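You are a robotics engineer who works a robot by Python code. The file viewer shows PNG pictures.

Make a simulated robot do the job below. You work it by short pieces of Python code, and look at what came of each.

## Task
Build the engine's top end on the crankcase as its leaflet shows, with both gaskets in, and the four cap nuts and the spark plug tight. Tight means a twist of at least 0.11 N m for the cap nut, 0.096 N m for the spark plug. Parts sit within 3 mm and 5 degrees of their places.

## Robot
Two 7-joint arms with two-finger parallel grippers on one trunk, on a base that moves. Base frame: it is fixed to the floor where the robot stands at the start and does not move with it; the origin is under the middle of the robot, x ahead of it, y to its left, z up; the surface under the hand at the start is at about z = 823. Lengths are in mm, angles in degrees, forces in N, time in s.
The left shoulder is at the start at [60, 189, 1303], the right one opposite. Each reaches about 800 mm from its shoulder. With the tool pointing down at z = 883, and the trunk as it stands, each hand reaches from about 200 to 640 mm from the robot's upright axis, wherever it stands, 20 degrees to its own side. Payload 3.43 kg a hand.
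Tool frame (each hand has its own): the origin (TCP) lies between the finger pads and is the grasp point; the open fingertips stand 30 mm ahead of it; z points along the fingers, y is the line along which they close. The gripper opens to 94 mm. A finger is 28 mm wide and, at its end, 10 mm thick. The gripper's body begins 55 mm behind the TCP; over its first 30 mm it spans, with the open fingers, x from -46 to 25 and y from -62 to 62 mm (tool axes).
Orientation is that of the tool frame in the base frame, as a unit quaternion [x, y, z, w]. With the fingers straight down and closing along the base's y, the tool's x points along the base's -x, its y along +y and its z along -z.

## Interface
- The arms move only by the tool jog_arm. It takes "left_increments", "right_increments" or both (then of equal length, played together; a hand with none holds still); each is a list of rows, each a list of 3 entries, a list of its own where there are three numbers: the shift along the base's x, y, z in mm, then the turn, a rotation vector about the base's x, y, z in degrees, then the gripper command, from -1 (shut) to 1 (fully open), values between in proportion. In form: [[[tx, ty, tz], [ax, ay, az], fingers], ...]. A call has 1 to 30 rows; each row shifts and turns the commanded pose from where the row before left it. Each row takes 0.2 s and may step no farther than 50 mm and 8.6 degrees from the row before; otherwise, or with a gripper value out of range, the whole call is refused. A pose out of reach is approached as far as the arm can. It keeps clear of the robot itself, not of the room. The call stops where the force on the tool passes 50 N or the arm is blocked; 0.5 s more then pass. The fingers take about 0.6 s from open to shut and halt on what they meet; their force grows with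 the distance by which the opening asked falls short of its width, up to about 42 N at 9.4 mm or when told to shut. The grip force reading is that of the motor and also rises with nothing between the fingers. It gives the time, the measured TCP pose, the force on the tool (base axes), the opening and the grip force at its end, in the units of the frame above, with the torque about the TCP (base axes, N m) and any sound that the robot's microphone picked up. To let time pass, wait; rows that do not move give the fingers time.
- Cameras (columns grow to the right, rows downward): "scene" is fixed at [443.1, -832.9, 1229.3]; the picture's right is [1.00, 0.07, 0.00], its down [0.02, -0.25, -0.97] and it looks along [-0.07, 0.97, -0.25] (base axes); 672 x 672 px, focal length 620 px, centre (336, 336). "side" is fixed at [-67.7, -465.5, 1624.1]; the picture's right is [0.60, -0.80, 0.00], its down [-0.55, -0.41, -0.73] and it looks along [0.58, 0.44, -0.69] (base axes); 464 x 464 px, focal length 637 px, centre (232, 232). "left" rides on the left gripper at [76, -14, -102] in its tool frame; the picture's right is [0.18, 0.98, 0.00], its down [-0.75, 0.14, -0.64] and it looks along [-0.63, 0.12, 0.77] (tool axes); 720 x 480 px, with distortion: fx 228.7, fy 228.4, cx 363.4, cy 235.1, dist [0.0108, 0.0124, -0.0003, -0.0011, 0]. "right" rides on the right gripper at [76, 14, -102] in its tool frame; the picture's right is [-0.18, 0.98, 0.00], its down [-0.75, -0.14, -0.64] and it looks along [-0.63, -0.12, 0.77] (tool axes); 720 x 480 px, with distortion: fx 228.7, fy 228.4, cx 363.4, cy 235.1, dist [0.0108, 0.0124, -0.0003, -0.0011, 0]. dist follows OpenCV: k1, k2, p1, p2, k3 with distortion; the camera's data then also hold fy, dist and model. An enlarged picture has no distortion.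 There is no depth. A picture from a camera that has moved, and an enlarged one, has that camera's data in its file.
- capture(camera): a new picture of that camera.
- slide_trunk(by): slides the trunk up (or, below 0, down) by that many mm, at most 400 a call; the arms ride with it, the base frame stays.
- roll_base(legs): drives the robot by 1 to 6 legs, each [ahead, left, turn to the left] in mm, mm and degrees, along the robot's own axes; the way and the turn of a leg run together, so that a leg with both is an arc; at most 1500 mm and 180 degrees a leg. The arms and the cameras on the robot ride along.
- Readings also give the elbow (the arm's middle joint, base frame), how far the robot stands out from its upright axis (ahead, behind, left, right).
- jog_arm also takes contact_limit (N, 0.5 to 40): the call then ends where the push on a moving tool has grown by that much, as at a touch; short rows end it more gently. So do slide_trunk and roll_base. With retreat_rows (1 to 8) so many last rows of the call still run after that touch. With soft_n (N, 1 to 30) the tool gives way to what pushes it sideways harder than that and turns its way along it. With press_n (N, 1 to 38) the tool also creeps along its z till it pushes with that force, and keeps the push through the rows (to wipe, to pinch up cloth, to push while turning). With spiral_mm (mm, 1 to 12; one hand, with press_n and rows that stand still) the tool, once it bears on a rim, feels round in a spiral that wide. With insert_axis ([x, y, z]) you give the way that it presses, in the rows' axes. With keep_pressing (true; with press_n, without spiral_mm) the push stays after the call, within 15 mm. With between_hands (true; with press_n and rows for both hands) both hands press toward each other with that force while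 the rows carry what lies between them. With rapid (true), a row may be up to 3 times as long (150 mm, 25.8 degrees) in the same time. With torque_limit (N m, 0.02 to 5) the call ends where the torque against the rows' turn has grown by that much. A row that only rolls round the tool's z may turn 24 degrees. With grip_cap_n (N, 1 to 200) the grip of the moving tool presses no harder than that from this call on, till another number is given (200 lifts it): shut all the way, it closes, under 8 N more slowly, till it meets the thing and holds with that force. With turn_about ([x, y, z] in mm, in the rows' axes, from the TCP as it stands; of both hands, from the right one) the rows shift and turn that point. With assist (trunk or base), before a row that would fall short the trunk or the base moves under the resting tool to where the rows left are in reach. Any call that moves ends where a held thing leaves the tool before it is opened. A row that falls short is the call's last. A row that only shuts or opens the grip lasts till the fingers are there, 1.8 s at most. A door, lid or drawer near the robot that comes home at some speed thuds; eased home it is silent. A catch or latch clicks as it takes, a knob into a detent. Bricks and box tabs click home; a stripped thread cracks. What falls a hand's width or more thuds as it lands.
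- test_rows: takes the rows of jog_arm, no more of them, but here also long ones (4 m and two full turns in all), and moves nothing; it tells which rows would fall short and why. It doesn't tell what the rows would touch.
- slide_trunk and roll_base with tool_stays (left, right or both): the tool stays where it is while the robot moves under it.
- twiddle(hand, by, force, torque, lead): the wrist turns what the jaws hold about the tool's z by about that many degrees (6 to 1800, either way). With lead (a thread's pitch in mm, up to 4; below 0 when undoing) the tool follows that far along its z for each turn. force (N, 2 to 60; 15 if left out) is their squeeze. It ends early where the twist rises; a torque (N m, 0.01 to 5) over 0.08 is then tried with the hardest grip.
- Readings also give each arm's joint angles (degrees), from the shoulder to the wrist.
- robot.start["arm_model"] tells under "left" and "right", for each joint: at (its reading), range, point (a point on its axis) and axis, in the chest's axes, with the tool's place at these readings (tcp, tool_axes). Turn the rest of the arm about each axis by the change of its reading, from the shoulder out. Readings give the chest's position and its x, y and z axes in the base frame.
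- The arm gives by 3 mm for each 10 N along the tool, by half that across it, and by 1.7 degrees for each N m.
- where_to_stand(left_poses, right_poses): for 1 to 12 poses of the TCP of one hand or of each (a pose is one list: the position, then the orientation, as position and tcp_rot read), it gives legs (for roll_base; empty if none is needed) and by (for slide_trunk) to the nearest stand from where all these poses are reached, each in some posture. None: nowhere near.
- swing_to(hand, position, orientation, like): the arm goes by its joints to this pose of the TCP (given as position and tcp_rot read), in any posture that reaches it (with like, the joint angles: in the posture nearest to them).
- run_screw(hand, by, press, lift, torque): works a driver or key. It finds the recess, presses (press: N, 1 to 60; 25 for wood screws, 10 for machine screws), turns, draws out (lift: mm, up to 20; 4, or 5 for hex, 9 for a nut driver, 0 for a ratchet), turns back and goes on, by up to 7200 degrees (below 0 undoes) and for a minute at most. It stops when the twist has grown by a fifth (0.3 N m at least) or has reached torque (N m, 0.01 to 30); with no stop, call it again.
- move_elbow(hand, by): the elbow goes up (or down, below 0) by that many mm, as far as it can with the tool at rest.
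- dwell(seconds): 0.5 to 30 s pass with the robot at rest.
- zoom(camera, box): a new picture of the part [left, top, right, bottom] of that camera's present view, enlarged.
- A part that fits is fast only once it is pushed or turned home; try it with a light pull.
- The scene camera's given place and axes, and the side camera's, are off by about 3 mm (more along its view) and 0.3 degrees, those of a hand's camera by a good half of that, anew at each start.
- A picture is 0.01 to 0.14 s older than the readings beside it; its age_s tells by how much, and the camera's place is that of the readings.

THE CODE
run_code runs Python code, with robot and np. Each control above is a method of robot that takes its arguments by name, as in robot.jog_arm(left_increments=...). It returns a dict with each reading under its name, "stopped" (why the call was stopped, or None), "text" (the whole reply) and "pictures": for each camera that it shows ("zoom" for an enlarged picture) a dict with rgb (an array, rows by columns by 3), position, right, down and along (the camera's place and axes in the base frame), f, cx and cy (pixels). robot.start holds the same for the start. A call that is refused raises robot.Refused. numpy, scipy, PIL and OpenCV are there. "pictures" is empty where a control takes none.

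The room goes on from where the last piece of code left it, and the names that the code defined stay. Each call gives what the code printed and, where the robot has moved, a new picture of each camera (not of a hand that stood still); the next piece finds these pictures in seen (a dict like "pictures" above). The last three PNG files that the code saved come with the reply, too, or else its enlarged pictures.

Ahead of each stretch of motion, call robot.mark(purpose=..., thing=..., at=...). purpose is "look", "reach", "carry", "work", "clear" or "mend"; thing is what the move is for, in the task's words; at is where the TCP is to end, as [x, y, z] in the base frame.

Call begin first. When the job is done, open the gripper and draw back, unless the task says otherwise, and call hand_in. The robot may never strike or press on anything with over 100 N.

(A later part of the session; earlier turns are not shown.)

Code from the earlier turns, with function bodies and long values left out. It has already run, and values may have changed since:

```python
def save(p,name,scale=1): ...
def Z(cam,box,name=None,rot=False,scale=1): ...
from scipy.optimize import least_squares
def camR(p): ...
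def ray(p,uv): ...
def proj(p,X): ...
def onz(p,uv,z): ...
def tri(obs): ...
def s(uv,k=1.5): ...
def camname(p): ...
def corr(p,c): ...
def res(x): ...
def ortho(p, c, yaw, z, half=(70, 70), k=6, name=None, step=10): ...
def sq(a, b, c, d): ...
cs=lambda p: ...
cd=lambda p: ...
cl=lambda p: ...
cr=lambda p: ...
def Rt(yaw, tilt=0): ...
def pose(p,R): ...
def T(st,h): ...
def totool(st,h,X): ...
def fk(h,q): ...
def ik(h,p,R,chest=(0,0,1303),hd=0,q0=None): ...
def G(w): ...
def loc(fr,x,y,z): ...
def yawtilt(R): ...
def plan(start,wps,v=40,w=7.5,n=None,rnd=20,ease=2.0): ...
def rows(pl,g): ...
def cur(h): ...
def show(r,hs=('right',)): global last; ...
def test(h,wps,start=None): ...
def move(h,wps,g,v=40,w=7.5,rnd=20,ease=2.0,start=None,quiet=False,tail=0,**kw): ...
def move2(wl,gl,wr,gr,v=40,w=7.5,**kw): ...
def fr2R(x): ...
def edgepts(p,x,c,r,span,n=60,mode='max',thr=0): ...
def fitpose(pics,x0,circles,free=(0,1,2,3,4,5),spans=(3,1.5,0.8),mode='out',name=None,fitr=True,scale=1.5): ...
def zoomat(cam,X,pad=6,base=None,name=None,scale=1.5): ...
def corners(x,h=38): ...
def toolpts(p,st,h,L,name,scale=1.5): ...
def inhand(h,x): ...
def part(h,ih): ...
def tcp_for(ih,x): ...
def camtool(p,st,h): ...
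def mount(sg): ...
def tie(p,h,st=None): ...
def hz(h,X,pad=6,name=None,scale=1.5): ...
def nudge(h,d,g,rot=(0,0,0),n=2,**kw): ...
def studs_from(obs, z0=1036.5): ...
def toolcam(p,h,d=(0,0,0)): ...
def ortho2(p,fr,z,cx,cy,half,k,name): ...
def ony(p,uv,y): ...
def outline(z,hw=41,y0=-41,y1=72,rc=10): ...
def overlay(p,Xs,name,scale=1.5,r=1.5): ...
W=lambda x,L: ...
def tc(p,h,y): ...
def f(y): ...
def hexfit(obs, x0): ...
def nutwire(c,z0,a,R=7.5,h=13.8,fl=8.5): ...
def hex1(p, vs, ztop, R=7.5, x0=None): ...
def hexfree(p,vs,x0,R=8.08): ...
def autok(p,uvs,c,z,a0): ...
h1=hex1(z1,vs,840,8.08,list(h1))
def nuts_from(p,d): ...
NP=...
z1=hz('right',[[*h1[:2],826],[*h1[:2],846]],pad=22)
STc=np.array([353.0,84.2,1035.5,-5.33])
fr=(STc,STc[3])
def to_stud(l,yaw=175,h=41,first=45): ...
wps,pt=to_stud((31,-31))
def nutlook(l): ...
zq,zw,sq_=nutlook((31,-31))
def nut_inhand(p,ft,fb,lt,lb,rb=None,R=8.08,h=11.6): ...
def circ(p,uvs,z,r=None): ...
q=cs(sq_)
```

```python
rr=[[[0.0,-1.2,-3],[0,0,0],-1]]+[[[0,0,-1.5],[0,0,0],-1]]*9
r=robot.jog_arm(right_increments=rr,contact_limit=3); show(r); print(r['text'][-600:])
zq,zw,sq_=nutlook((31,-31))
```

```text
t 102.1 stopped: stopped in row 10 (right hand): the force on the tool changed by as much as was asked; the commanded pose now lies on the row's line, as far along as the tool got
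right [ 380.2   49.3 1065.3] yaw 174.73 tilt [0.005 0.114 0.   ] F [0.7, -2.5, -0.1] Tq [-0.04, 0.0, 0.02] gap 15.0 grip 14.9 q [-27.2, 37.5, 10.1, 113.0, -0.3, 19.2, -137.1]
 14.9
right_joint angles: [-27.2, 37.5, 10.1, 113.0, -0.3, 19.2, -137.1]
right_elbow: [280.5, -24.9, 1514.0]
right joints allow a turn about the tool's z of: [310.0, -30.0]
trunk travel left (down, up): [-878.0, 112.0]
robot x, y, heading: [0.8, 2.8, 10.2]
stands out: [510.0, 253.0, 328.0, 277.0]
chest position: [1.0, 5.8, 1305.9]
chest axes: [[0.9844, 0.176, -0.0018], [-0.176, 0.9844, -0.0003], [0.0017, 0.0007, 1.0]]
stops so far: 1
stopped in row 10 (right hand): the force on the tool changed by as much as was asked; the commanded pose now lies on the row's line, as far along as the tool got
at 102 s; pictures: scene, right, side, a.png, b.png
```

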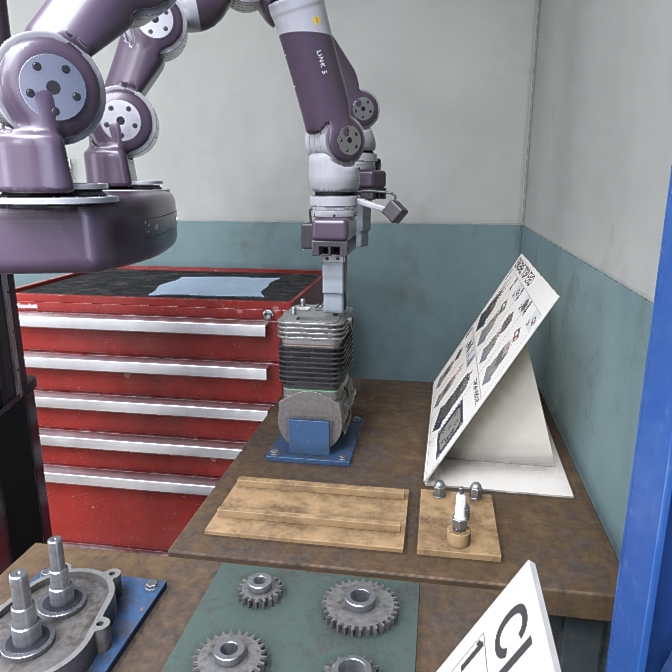

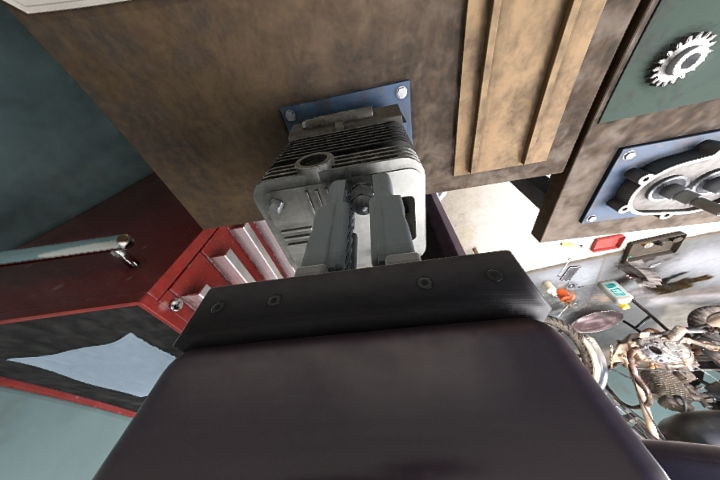

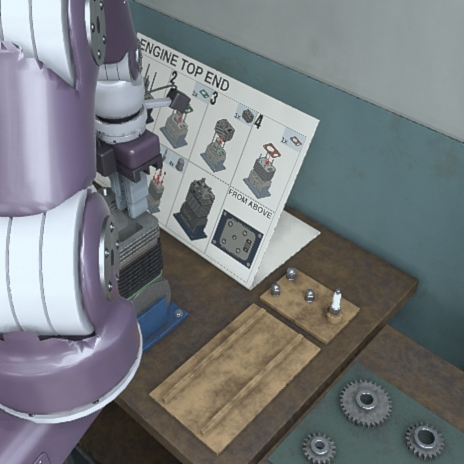

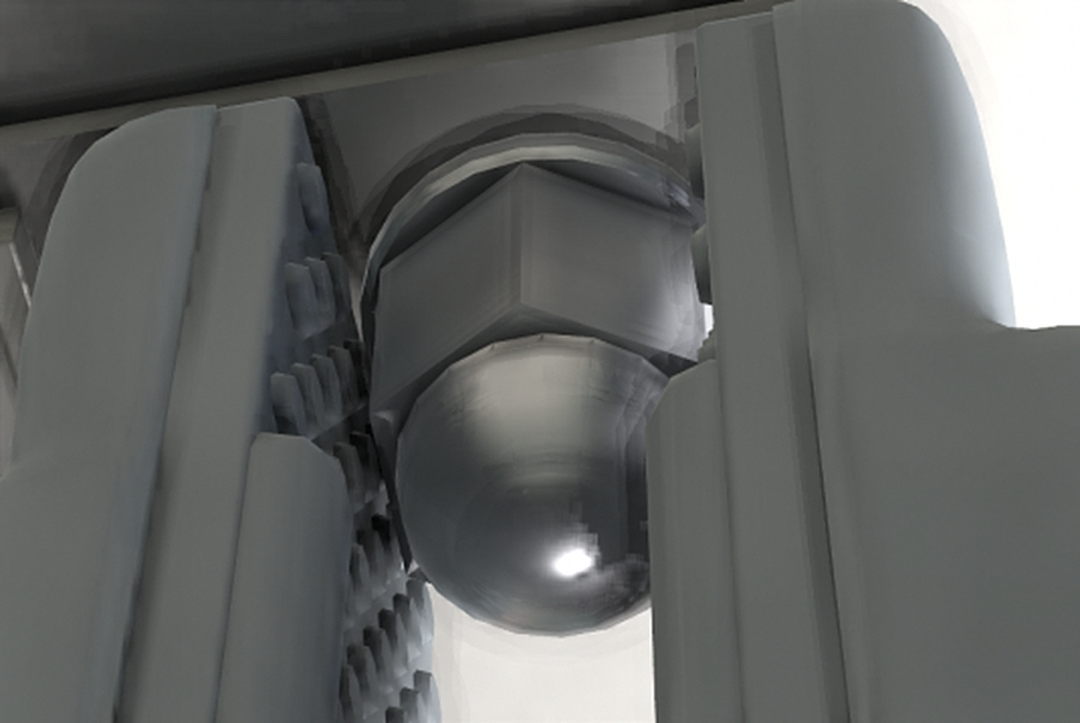

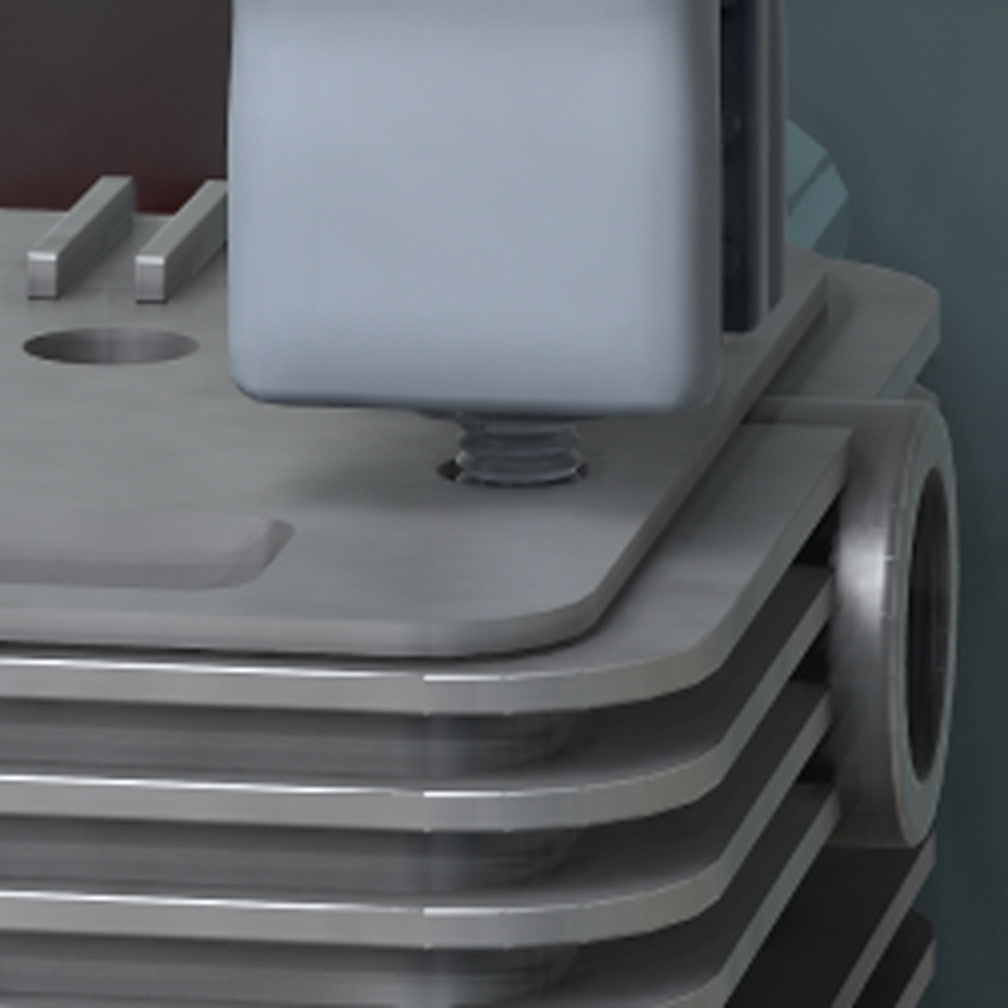

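```python
robot.mark(purpose='work',thing='screw the first cap nut tight',at=[381.,50.,1060.])
rr=[[[0,0,0],[0,0,-12],-1]]+[[[0,0,0],[0,0,-23.5],-1]]*11+[[[0,0,0],[0,0,-12],-1]]
r=robot.jog_arm(right_increments=rr,press_n=3,torque_limit=0.12); show(r); print(r['text'][-500:])
sN=zoomat('scene',[loc(fr,31,-31,1050)+[-22,0,0],loc(fr,31,-31,1010)+[22,0,0]],pad=2,name='b.png')
zq=hz('right',[cur('right')[0]+[0,0,-20],loc(fr,31,-31,1025)],pad=16,name='a.png')
```

```text
t 105.2 stopped: None
right [ 380.8   48.2 1063.2] yaw -108.14 tilt [ 0.387 -0.144 -0.   ] F [-0.9, -4.8, 2.8] Tq [-0.09, -0.07, 0.03] gap 15.0 grip 14.8 q [-26.9, 35.1, 15.3, 109.4, 0.6, 20.4, 144.6]
 [-0.09, -0.07, 0.03]
right_finger_gap: 15.0
right_finger_force: 14.8
right_joint angles: [-26.9, 35.1, 15.3, 109.4, 0.6, 20.4, 144.6]
right_elbow: [284.0, -25.2, 1511.4]
right joints allow a turn about the tool's z of: [20.0, -310.0]
trunk travel left (down, up): [-878.0, 112.0]
robot x, y, heading: [0.8, 2.8, 10.2]
stands out: [510.0, 253.0, 327.0, 277.0]
chest position: [1.6, 6.4, 1305.7]
chest axes: [[0.9844, 0.1759, -0.0015], [-0.1759, 0.9844, 0.0001], [0.0015, 0.0002, 1.0]]
stops so far: 1
at 105 s; pictures: scene, right, side, b.png, a.png
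```

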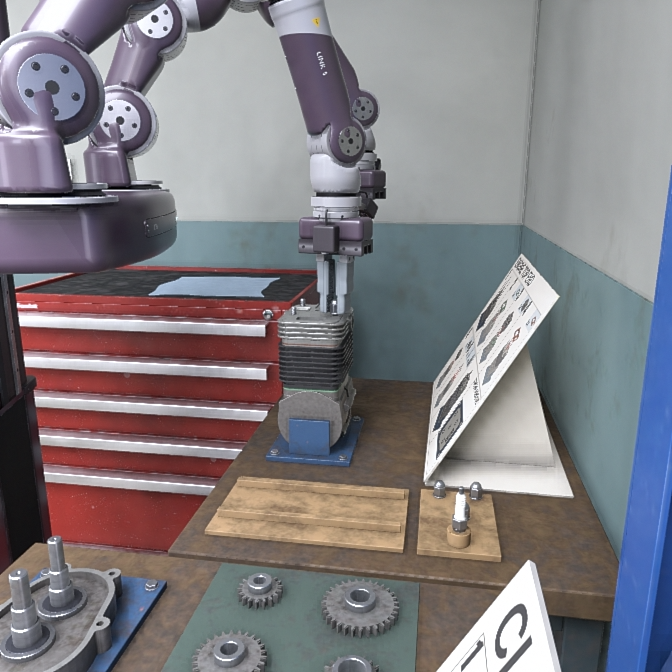

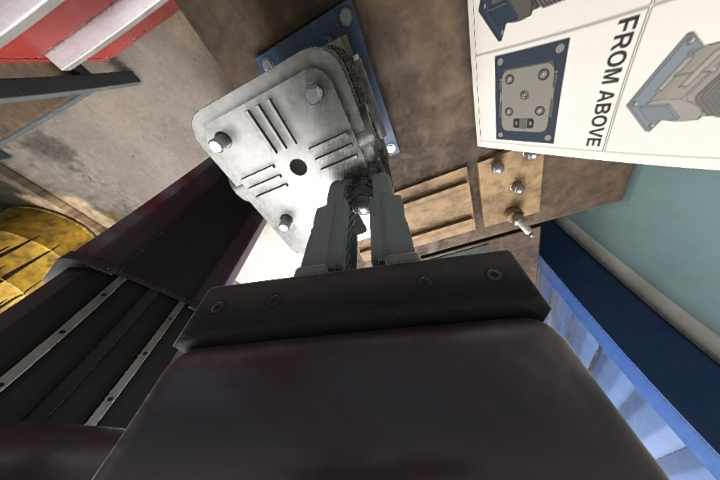

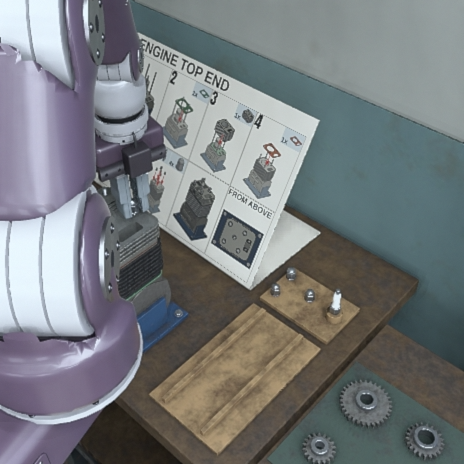

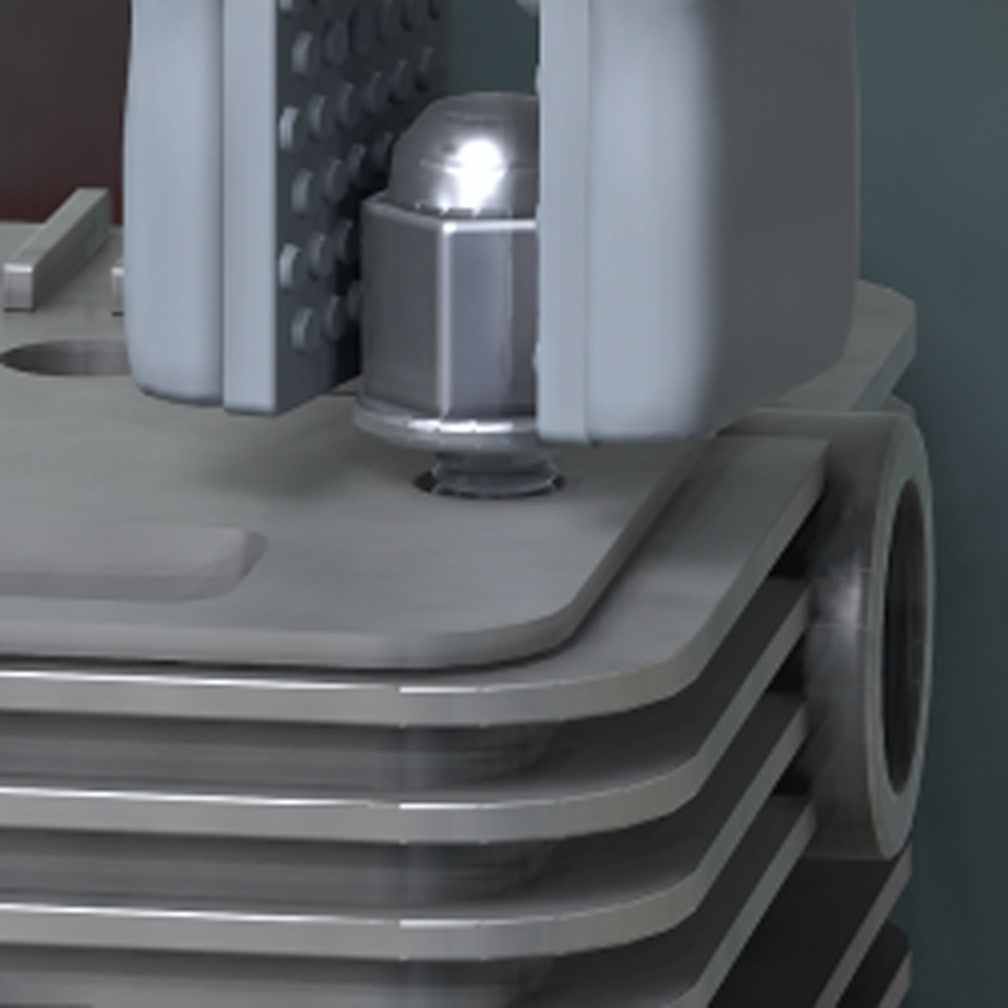

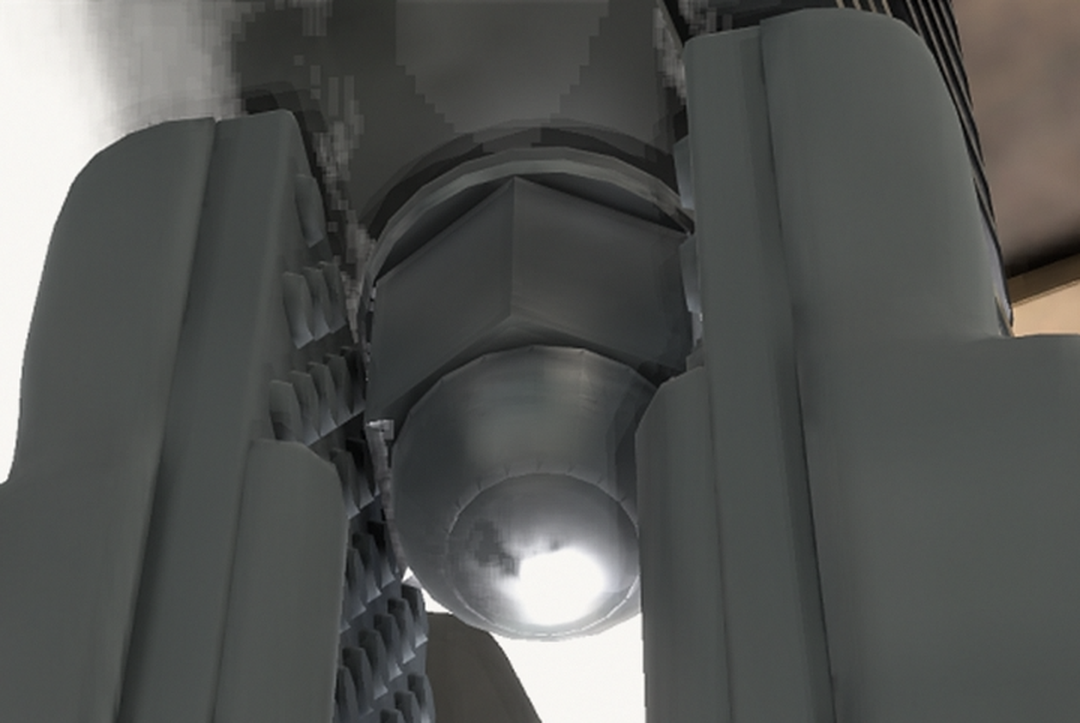

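```python
r=nudge('right',[-0.4,-1.2,0.3],-1,n=1)
r=robot.twiddle(hand='right',by=1620,force=15,torque=0.14,lead=1.25); show(r); print(r['text'][-700:])
sN=zoomat('scene',[loc(fr,31,-31,1050)+[-22,0,0],loc(fr,31,-31,1010)+[22,0,0]],pad=2,name='b.png')
zq=hz('right',[cur('right')[0]+[0,0,-20],loc(fr,31,-31,1025)],pad=22,name='a.png')
```

```text
t 105.4 stopped: None
right [ 380.8   48.2 1063.2] yaw -107.98 tilt [0.413 0.017 0.   ] F [-1.6, -1.4, 1.5] Tq [-0.08, -0.01, 0.02] gap 15.0 grip 15.1 q [-26.9, 35.1, 15.3, 109.4, 0.7, 20.3, 144.5]
t 167.1 stopped: None
right [ 381.    51.  1060.2] yaw -108.64 tilt [0.105 0.64  0.001] F [-0.4, 0.4, -1.2] Tq [0.03, 0.02, -0.01] gap 25.5 grip 0.1 q [-26.7, 26.3, 32.0, 99.3, 1.2, 21.9, 144.5]
2, -0.5, 36.6, -136.3]
left_elbow: [217.4, 264.9, 1532.5]
right_position: [381.0, 51.0, 1060.2]
right_tcp_rot: [0.812, 0.583, 0.004, -0.004]
right_wrist_force: [-0.4, 0.4, -1.2]
right_mean force: [-0.22, -0.15, -0.14]
right_ft_torque: [0.03, 0.02, -0.01]
right_finger_gap: 25.5
right_finger_force: 0.1
right_joint angles: [-26.7, 26.3, 32.0, 99.3, 1.2, 21.9, 144.5]
right_elbow: [270.7, -33.4, 1500.5]
trunk travel left (down, up): [-878.0, 112.0]
robot x, y, heading: [0.8, 2.8, 10.2]
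stands out: [510.0, 253.0, 328.0, 276.0]
chest position: [3.1, 8.0, 1306.0]
chest axes: [[0.9844, 0.176, -0.0017], [-0.176, 0.9844, -0.0006], [0.0016, 0.0009, 1.0]]
stops so far: 1
fingers rolled: 1080.0
strokes: 7
at 167 s; pictures: scene, right, side, b.png, a.png
```

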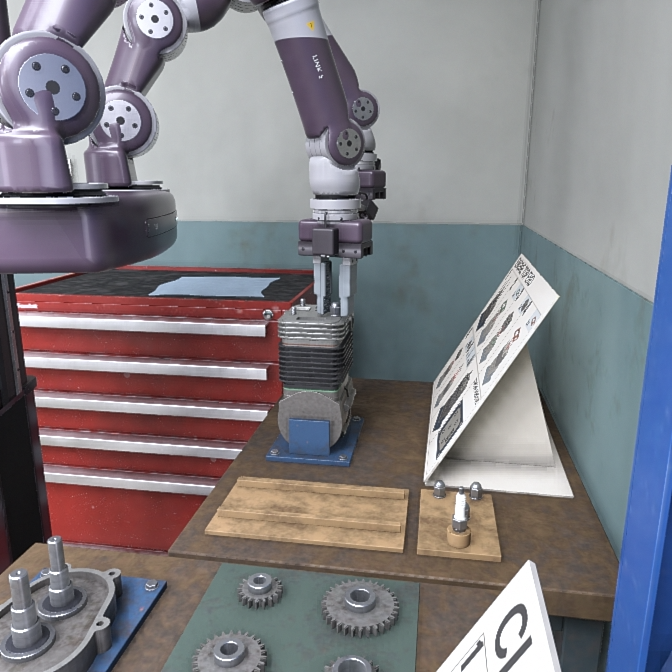

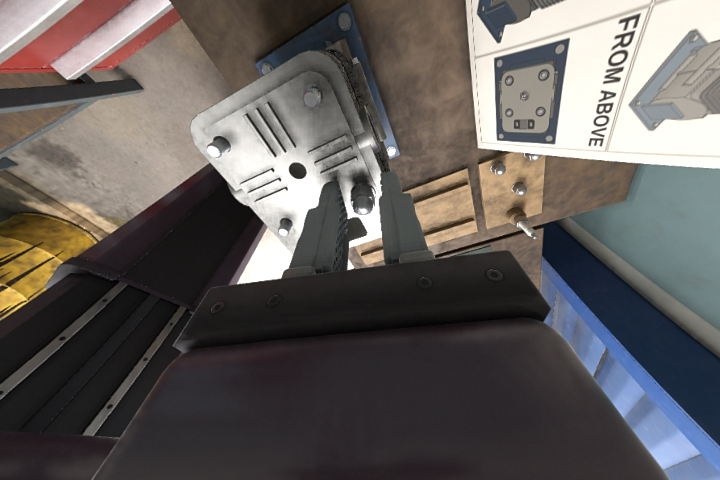

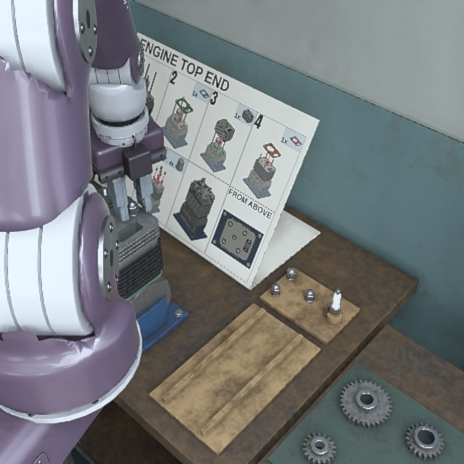

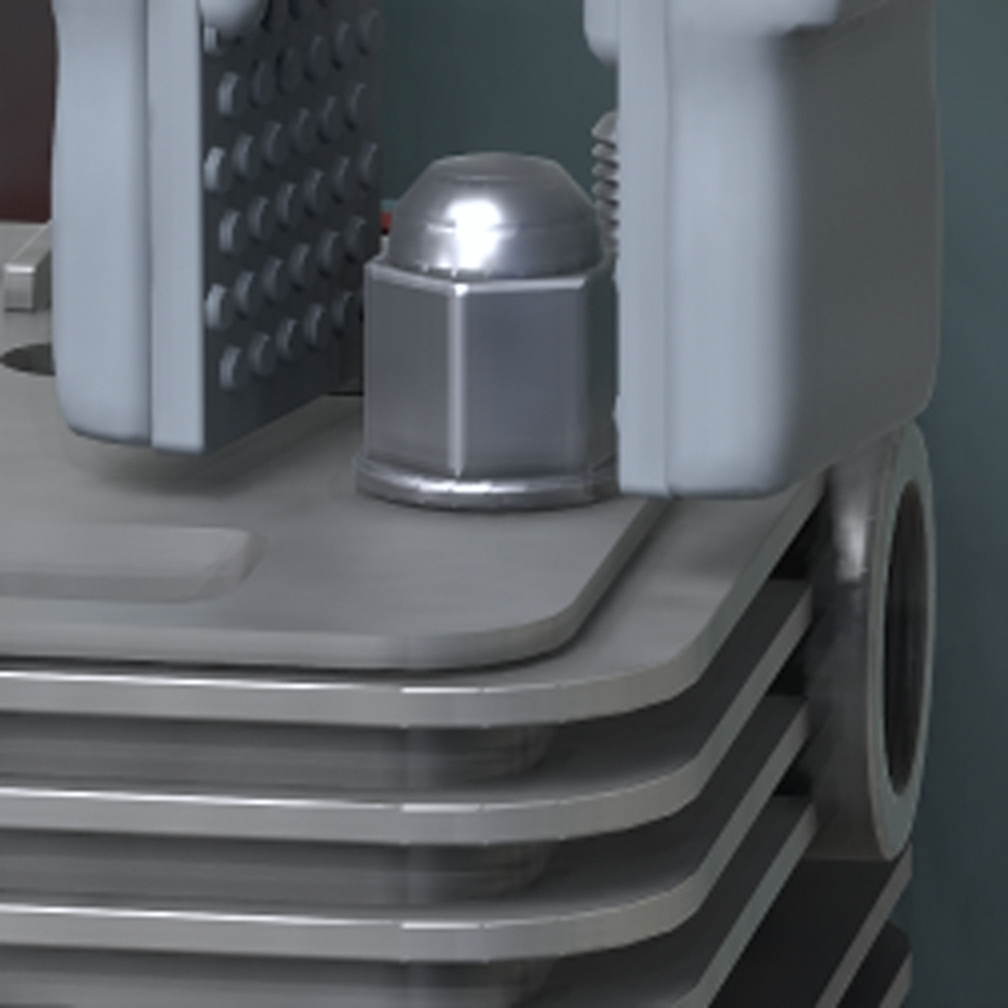

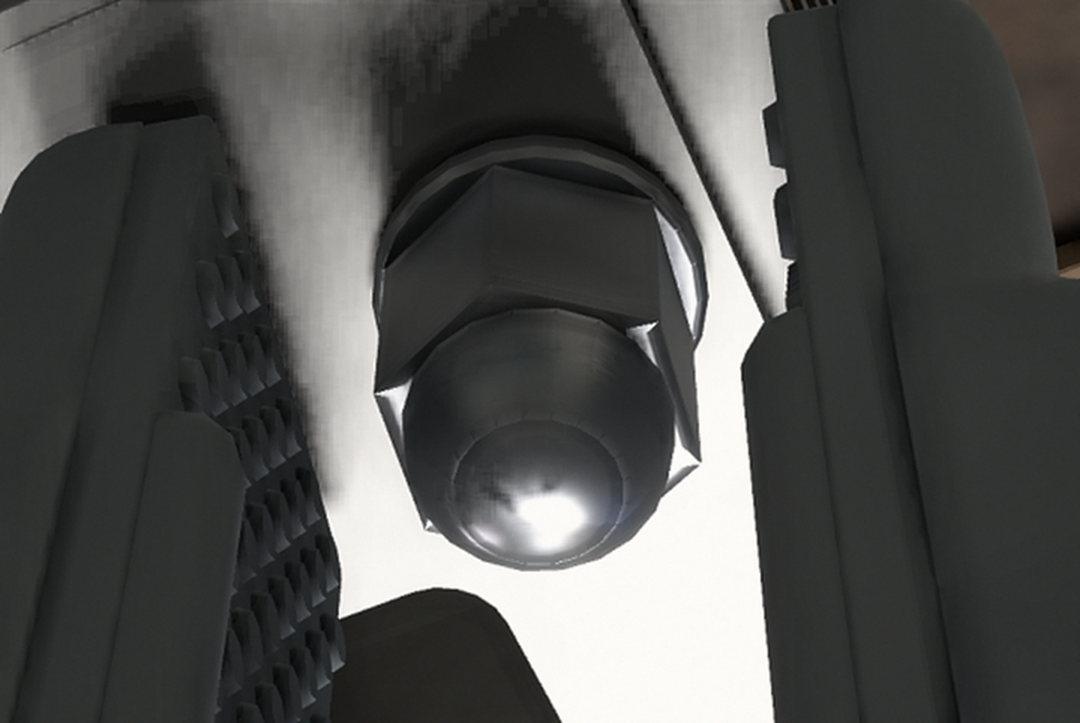

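```python
r=robot.twiddle(hand='right',by=540,force=15,torque=0.14,lead=1.25); show(r); print(r['text'][-400:])
sN=zoomat('scene',[loc(fr,31,-31,1050)+[-22,0,0],loc(fr,31,-31,1010)+[22,0,0]],pad=2,name='b.png')
zq=hz('right',[cur('right')[0]+[0,0,-20],loc(fr,31,-31,1025)],pad=22,name='a.png')
```

```text
t 188.2 stopped: the twist at the wrist rose to the torque asked for
right [ 381.9   49.4 1061. ] yaw -59.23 tilt [0.184 0.555 0.001] F [-0.5, -0.3, 0.3] Tq [-0.01, 0.02, -0.01] gap 25.5 grip 0.0 q [-26.6, 25.8, 32.9, 98.3, 1.2, 22.9, 95.0]
95.0]
right_elbow: [269.1, -34.6, 1503.9]
trunk travel left (down, up): [-878.0, 112.0]
robot x, y, heading: [0.8, 2.8, 10.2]
stands out: [510.0, 253.0, 328.0, 276.0]
chest position: [3.1, 8.0, 1306.0]
chest axes: [[0.9844, 0.176, -0.0017], [-0.176, 0.9844, -0.0006], [0.0016, 0.0009, 1.0]]
stops so far: 1
fingers rolled: 116.0
strokes: 3
stopped: the twist at the wrist rose to the torque asked for
at 188 s; pictures: scene, right, side, b.png, a.png
```

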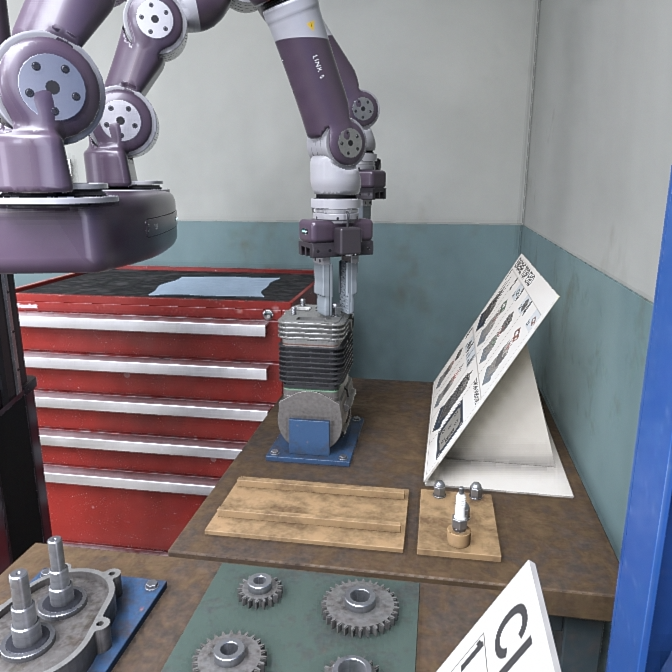

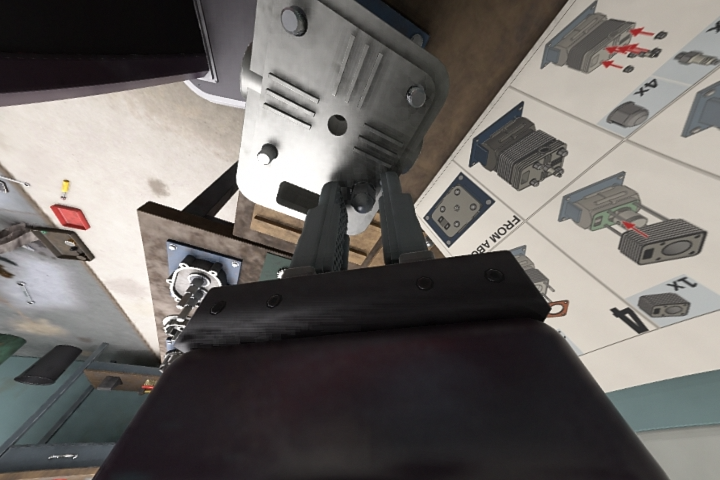

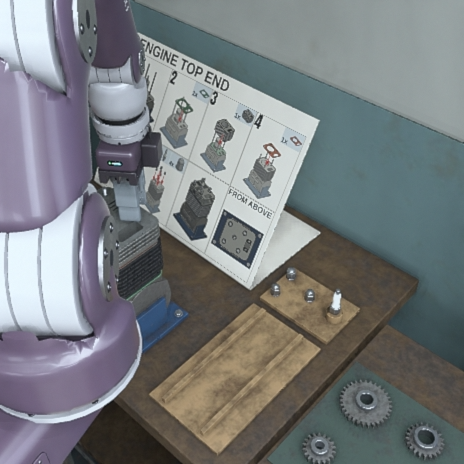

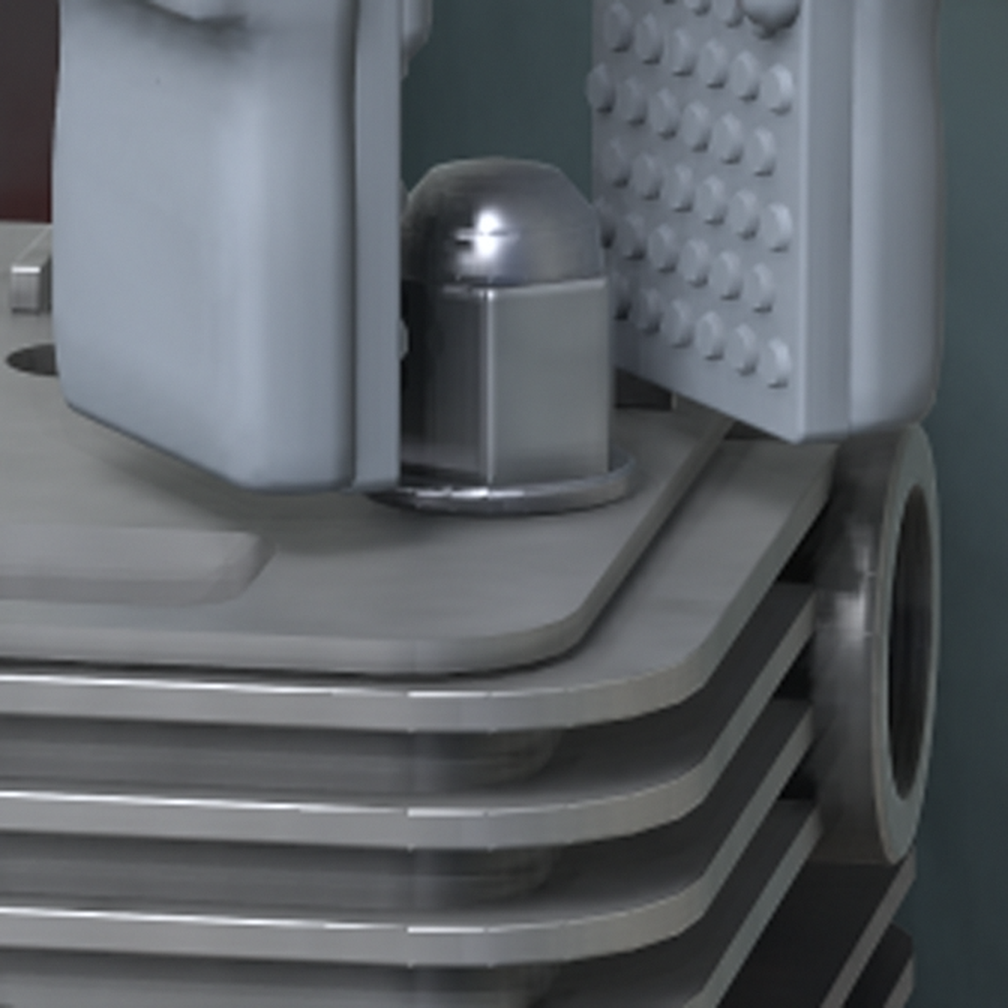

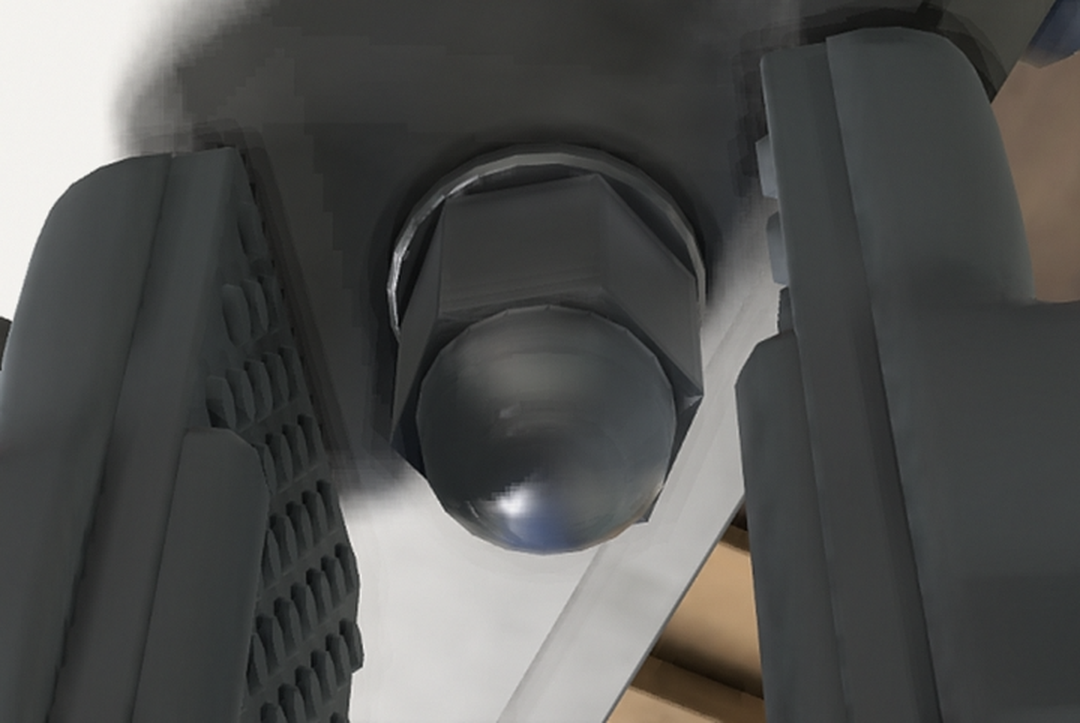

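```python
def to_nut(c,yaw,name,zpre=26,via=None,gap=24):
    p0,R0=cur('right'); y0=yawtilt(R0)[0]; pn=np.array([c[0],c[1],826.0+5+30])
    top=np.r_[p0[:2],1092.]
    wps=[(top,R0),(np.array([440,-40,1088.]),Rt(y0+(yaw-y0)*.35)),(via if via is not None else pn+[-8,0,85],Rt(y0+(yaw-y0)*.92)),(pn+[0,0,zpre],Rt(yaw))]
    robot.mark(purpose='reach',thing=name,at=[float(v) for v in pn])
    return move('right',wps,G(gap),v=40,w=8,rnd=10)
c=NP['n4']; r=to_nut(c,67.3,'second cap nut')
z1=hz('right',[[*c[:2],826],[*c[:2],846]],pad=22); overlay(z1,[nutwire(c[:2],826.2,c[2],8.08)],'a.png')
```

```text
t 192.6 stopped: None
right [ 548.4 -155.1  886.4] yaw 67.32 tilt [-0.414 -0.413  0.001] F [0.7, -0.6, -0.4] Tq [0.01, 0.0, 0.01] gap 23.7 grip 0.0 q [8.7, 68.4, 25.4, 60.0, 1.1, 26.3, -66.9]
at 193 s; pictures: scene, right, side, a.png
```

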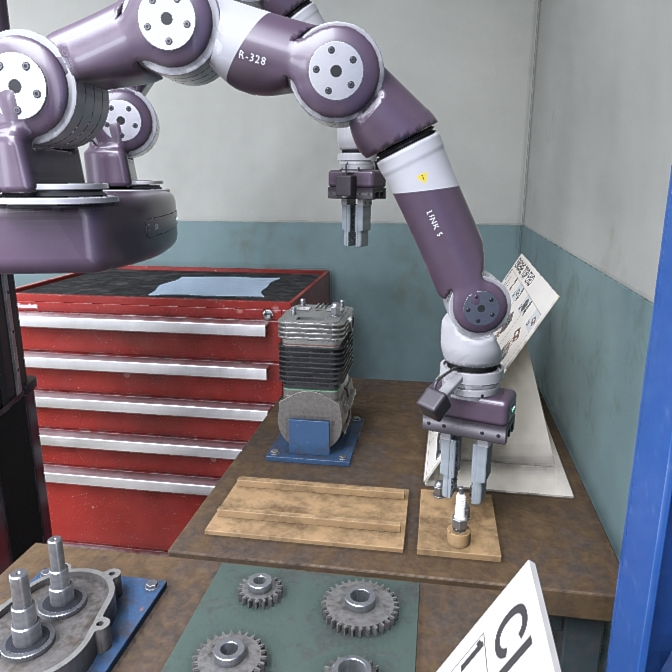

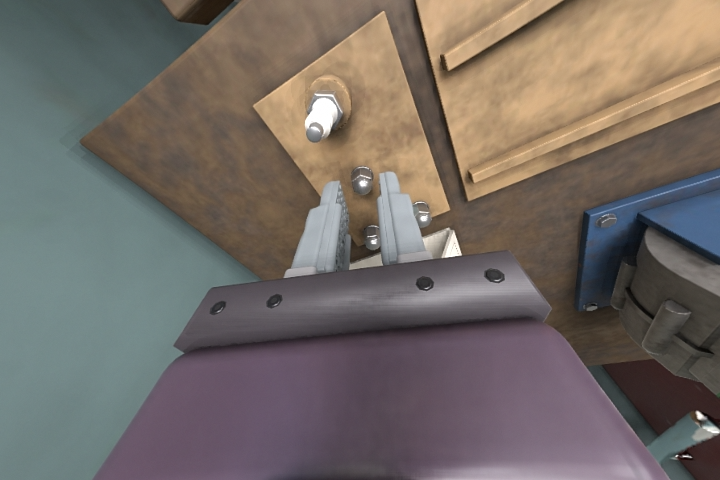

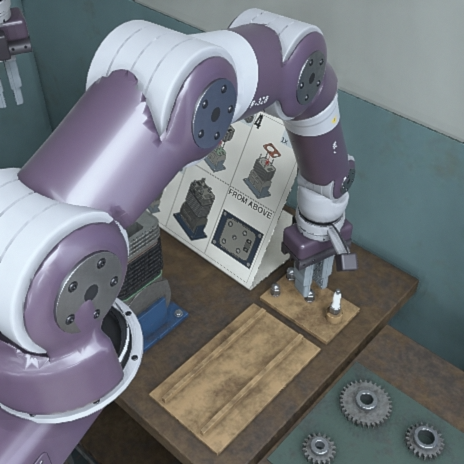

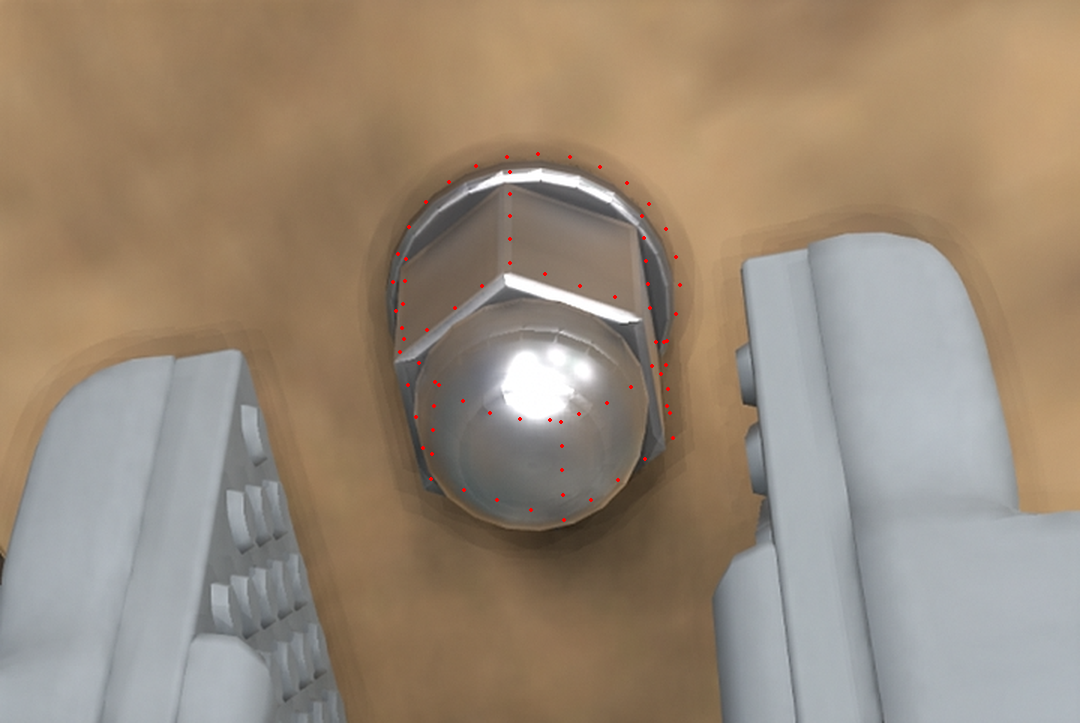

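```python
def pick_nut(p,uvs,c,yaw=None,R=8.08):
    vs=autok(p,uvs,c,840,c[2]); hf=hexfree(p,vs,[*c[:2],840,c[2]],R)
    z=0.6*hf[2]+0.4*839.3; h=hex1(p,vs,z,R,list(c))
    Rn=Rt(yawtilt(cur('right')[1])[0] if yaw is None else yaw); pn=np.array([h[0],h[1],z-13.6+5+30]); print('pick at',pn)
    r=move('right',[(np.r_[pn[:2],pn[2]+16],Rn),(pn,Rn)],G(24),v=8,ease=1.0,rnd=3,contact_limit=4)
    assert not r['stopped']
    r=robot.jog_arm(right_increments=[[[0,0,0],[0,0,0],-1]],grip_cap_n=18); show(r)
    assert 13<r['right_finger_gap']<17
pick_nut(z1,[(505,274),(642,321),(666,447),(394,362),(427,488)],c)
wps,pt=to_stud((-31,31))
wps[2]=(np.array([400,-25,1090.]),wps[2][1]); wps[3]=(pt+[6,-12,11],wps[3][1])
robot.mark(purpose='carry',thing='second cap nut onto its stud',at=[float(pt[0]),float(pt[1]),float(pt[2]-12)])
r=move('right',wps,-1,v=38,w=8,rnd=14)
zq,zw,sq_=nutlook((-31,31)); save(zw,'c.png',1.5)
```

```text
hexfree [ 548.869 -154.237  838.862  -52.732] res px 1.131026727851662
hex [ 548.817 -154.313  -52.741] res 0.0900452282008608
pick at [ 548.817 -154.313  860.437]
t 194.2 stopped: None
right [ 547.9 -153.8  860.3] yaw 67.41 tilt [-0.222  0.127 -0.   ] F [-1.1, 0.0, 0.5] Tq [-0.03, 0.01, 0.02] gap 23.7 grip 0.1 q [8.4, 73.8, 24.2, 55.9, -0.1, 26.3, -65.6]
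t 194.9 stopped: None
right [ 547.7 -153.9  859.9] yaw 67.32 tilt [0.096 0.477 0.   ] F [0.4, -0.5, -0.2] Tq [-0.01, 0.0, 0.0] gap 15.5 grip 15.0 q [8.2, 73.5, 24.5, 56.2, -0.9, 25.8, -64.5]
t 199.3 stopped: None
right [ 324.5  117.2 1076.5] yaw 175.07 tilt [-0.015 -0.343  0.   ] F [0.2, 1.1, -0.2] Tq [-0.03, 0.02, -0.02] gap 15.4 grip 14.7 q [-40.6, 24.0, 32.6, 96.9, 0.4, 26.5, -124.7]
at 199 s; pictures: scene, right, side, a.png, b.png, c.png
```

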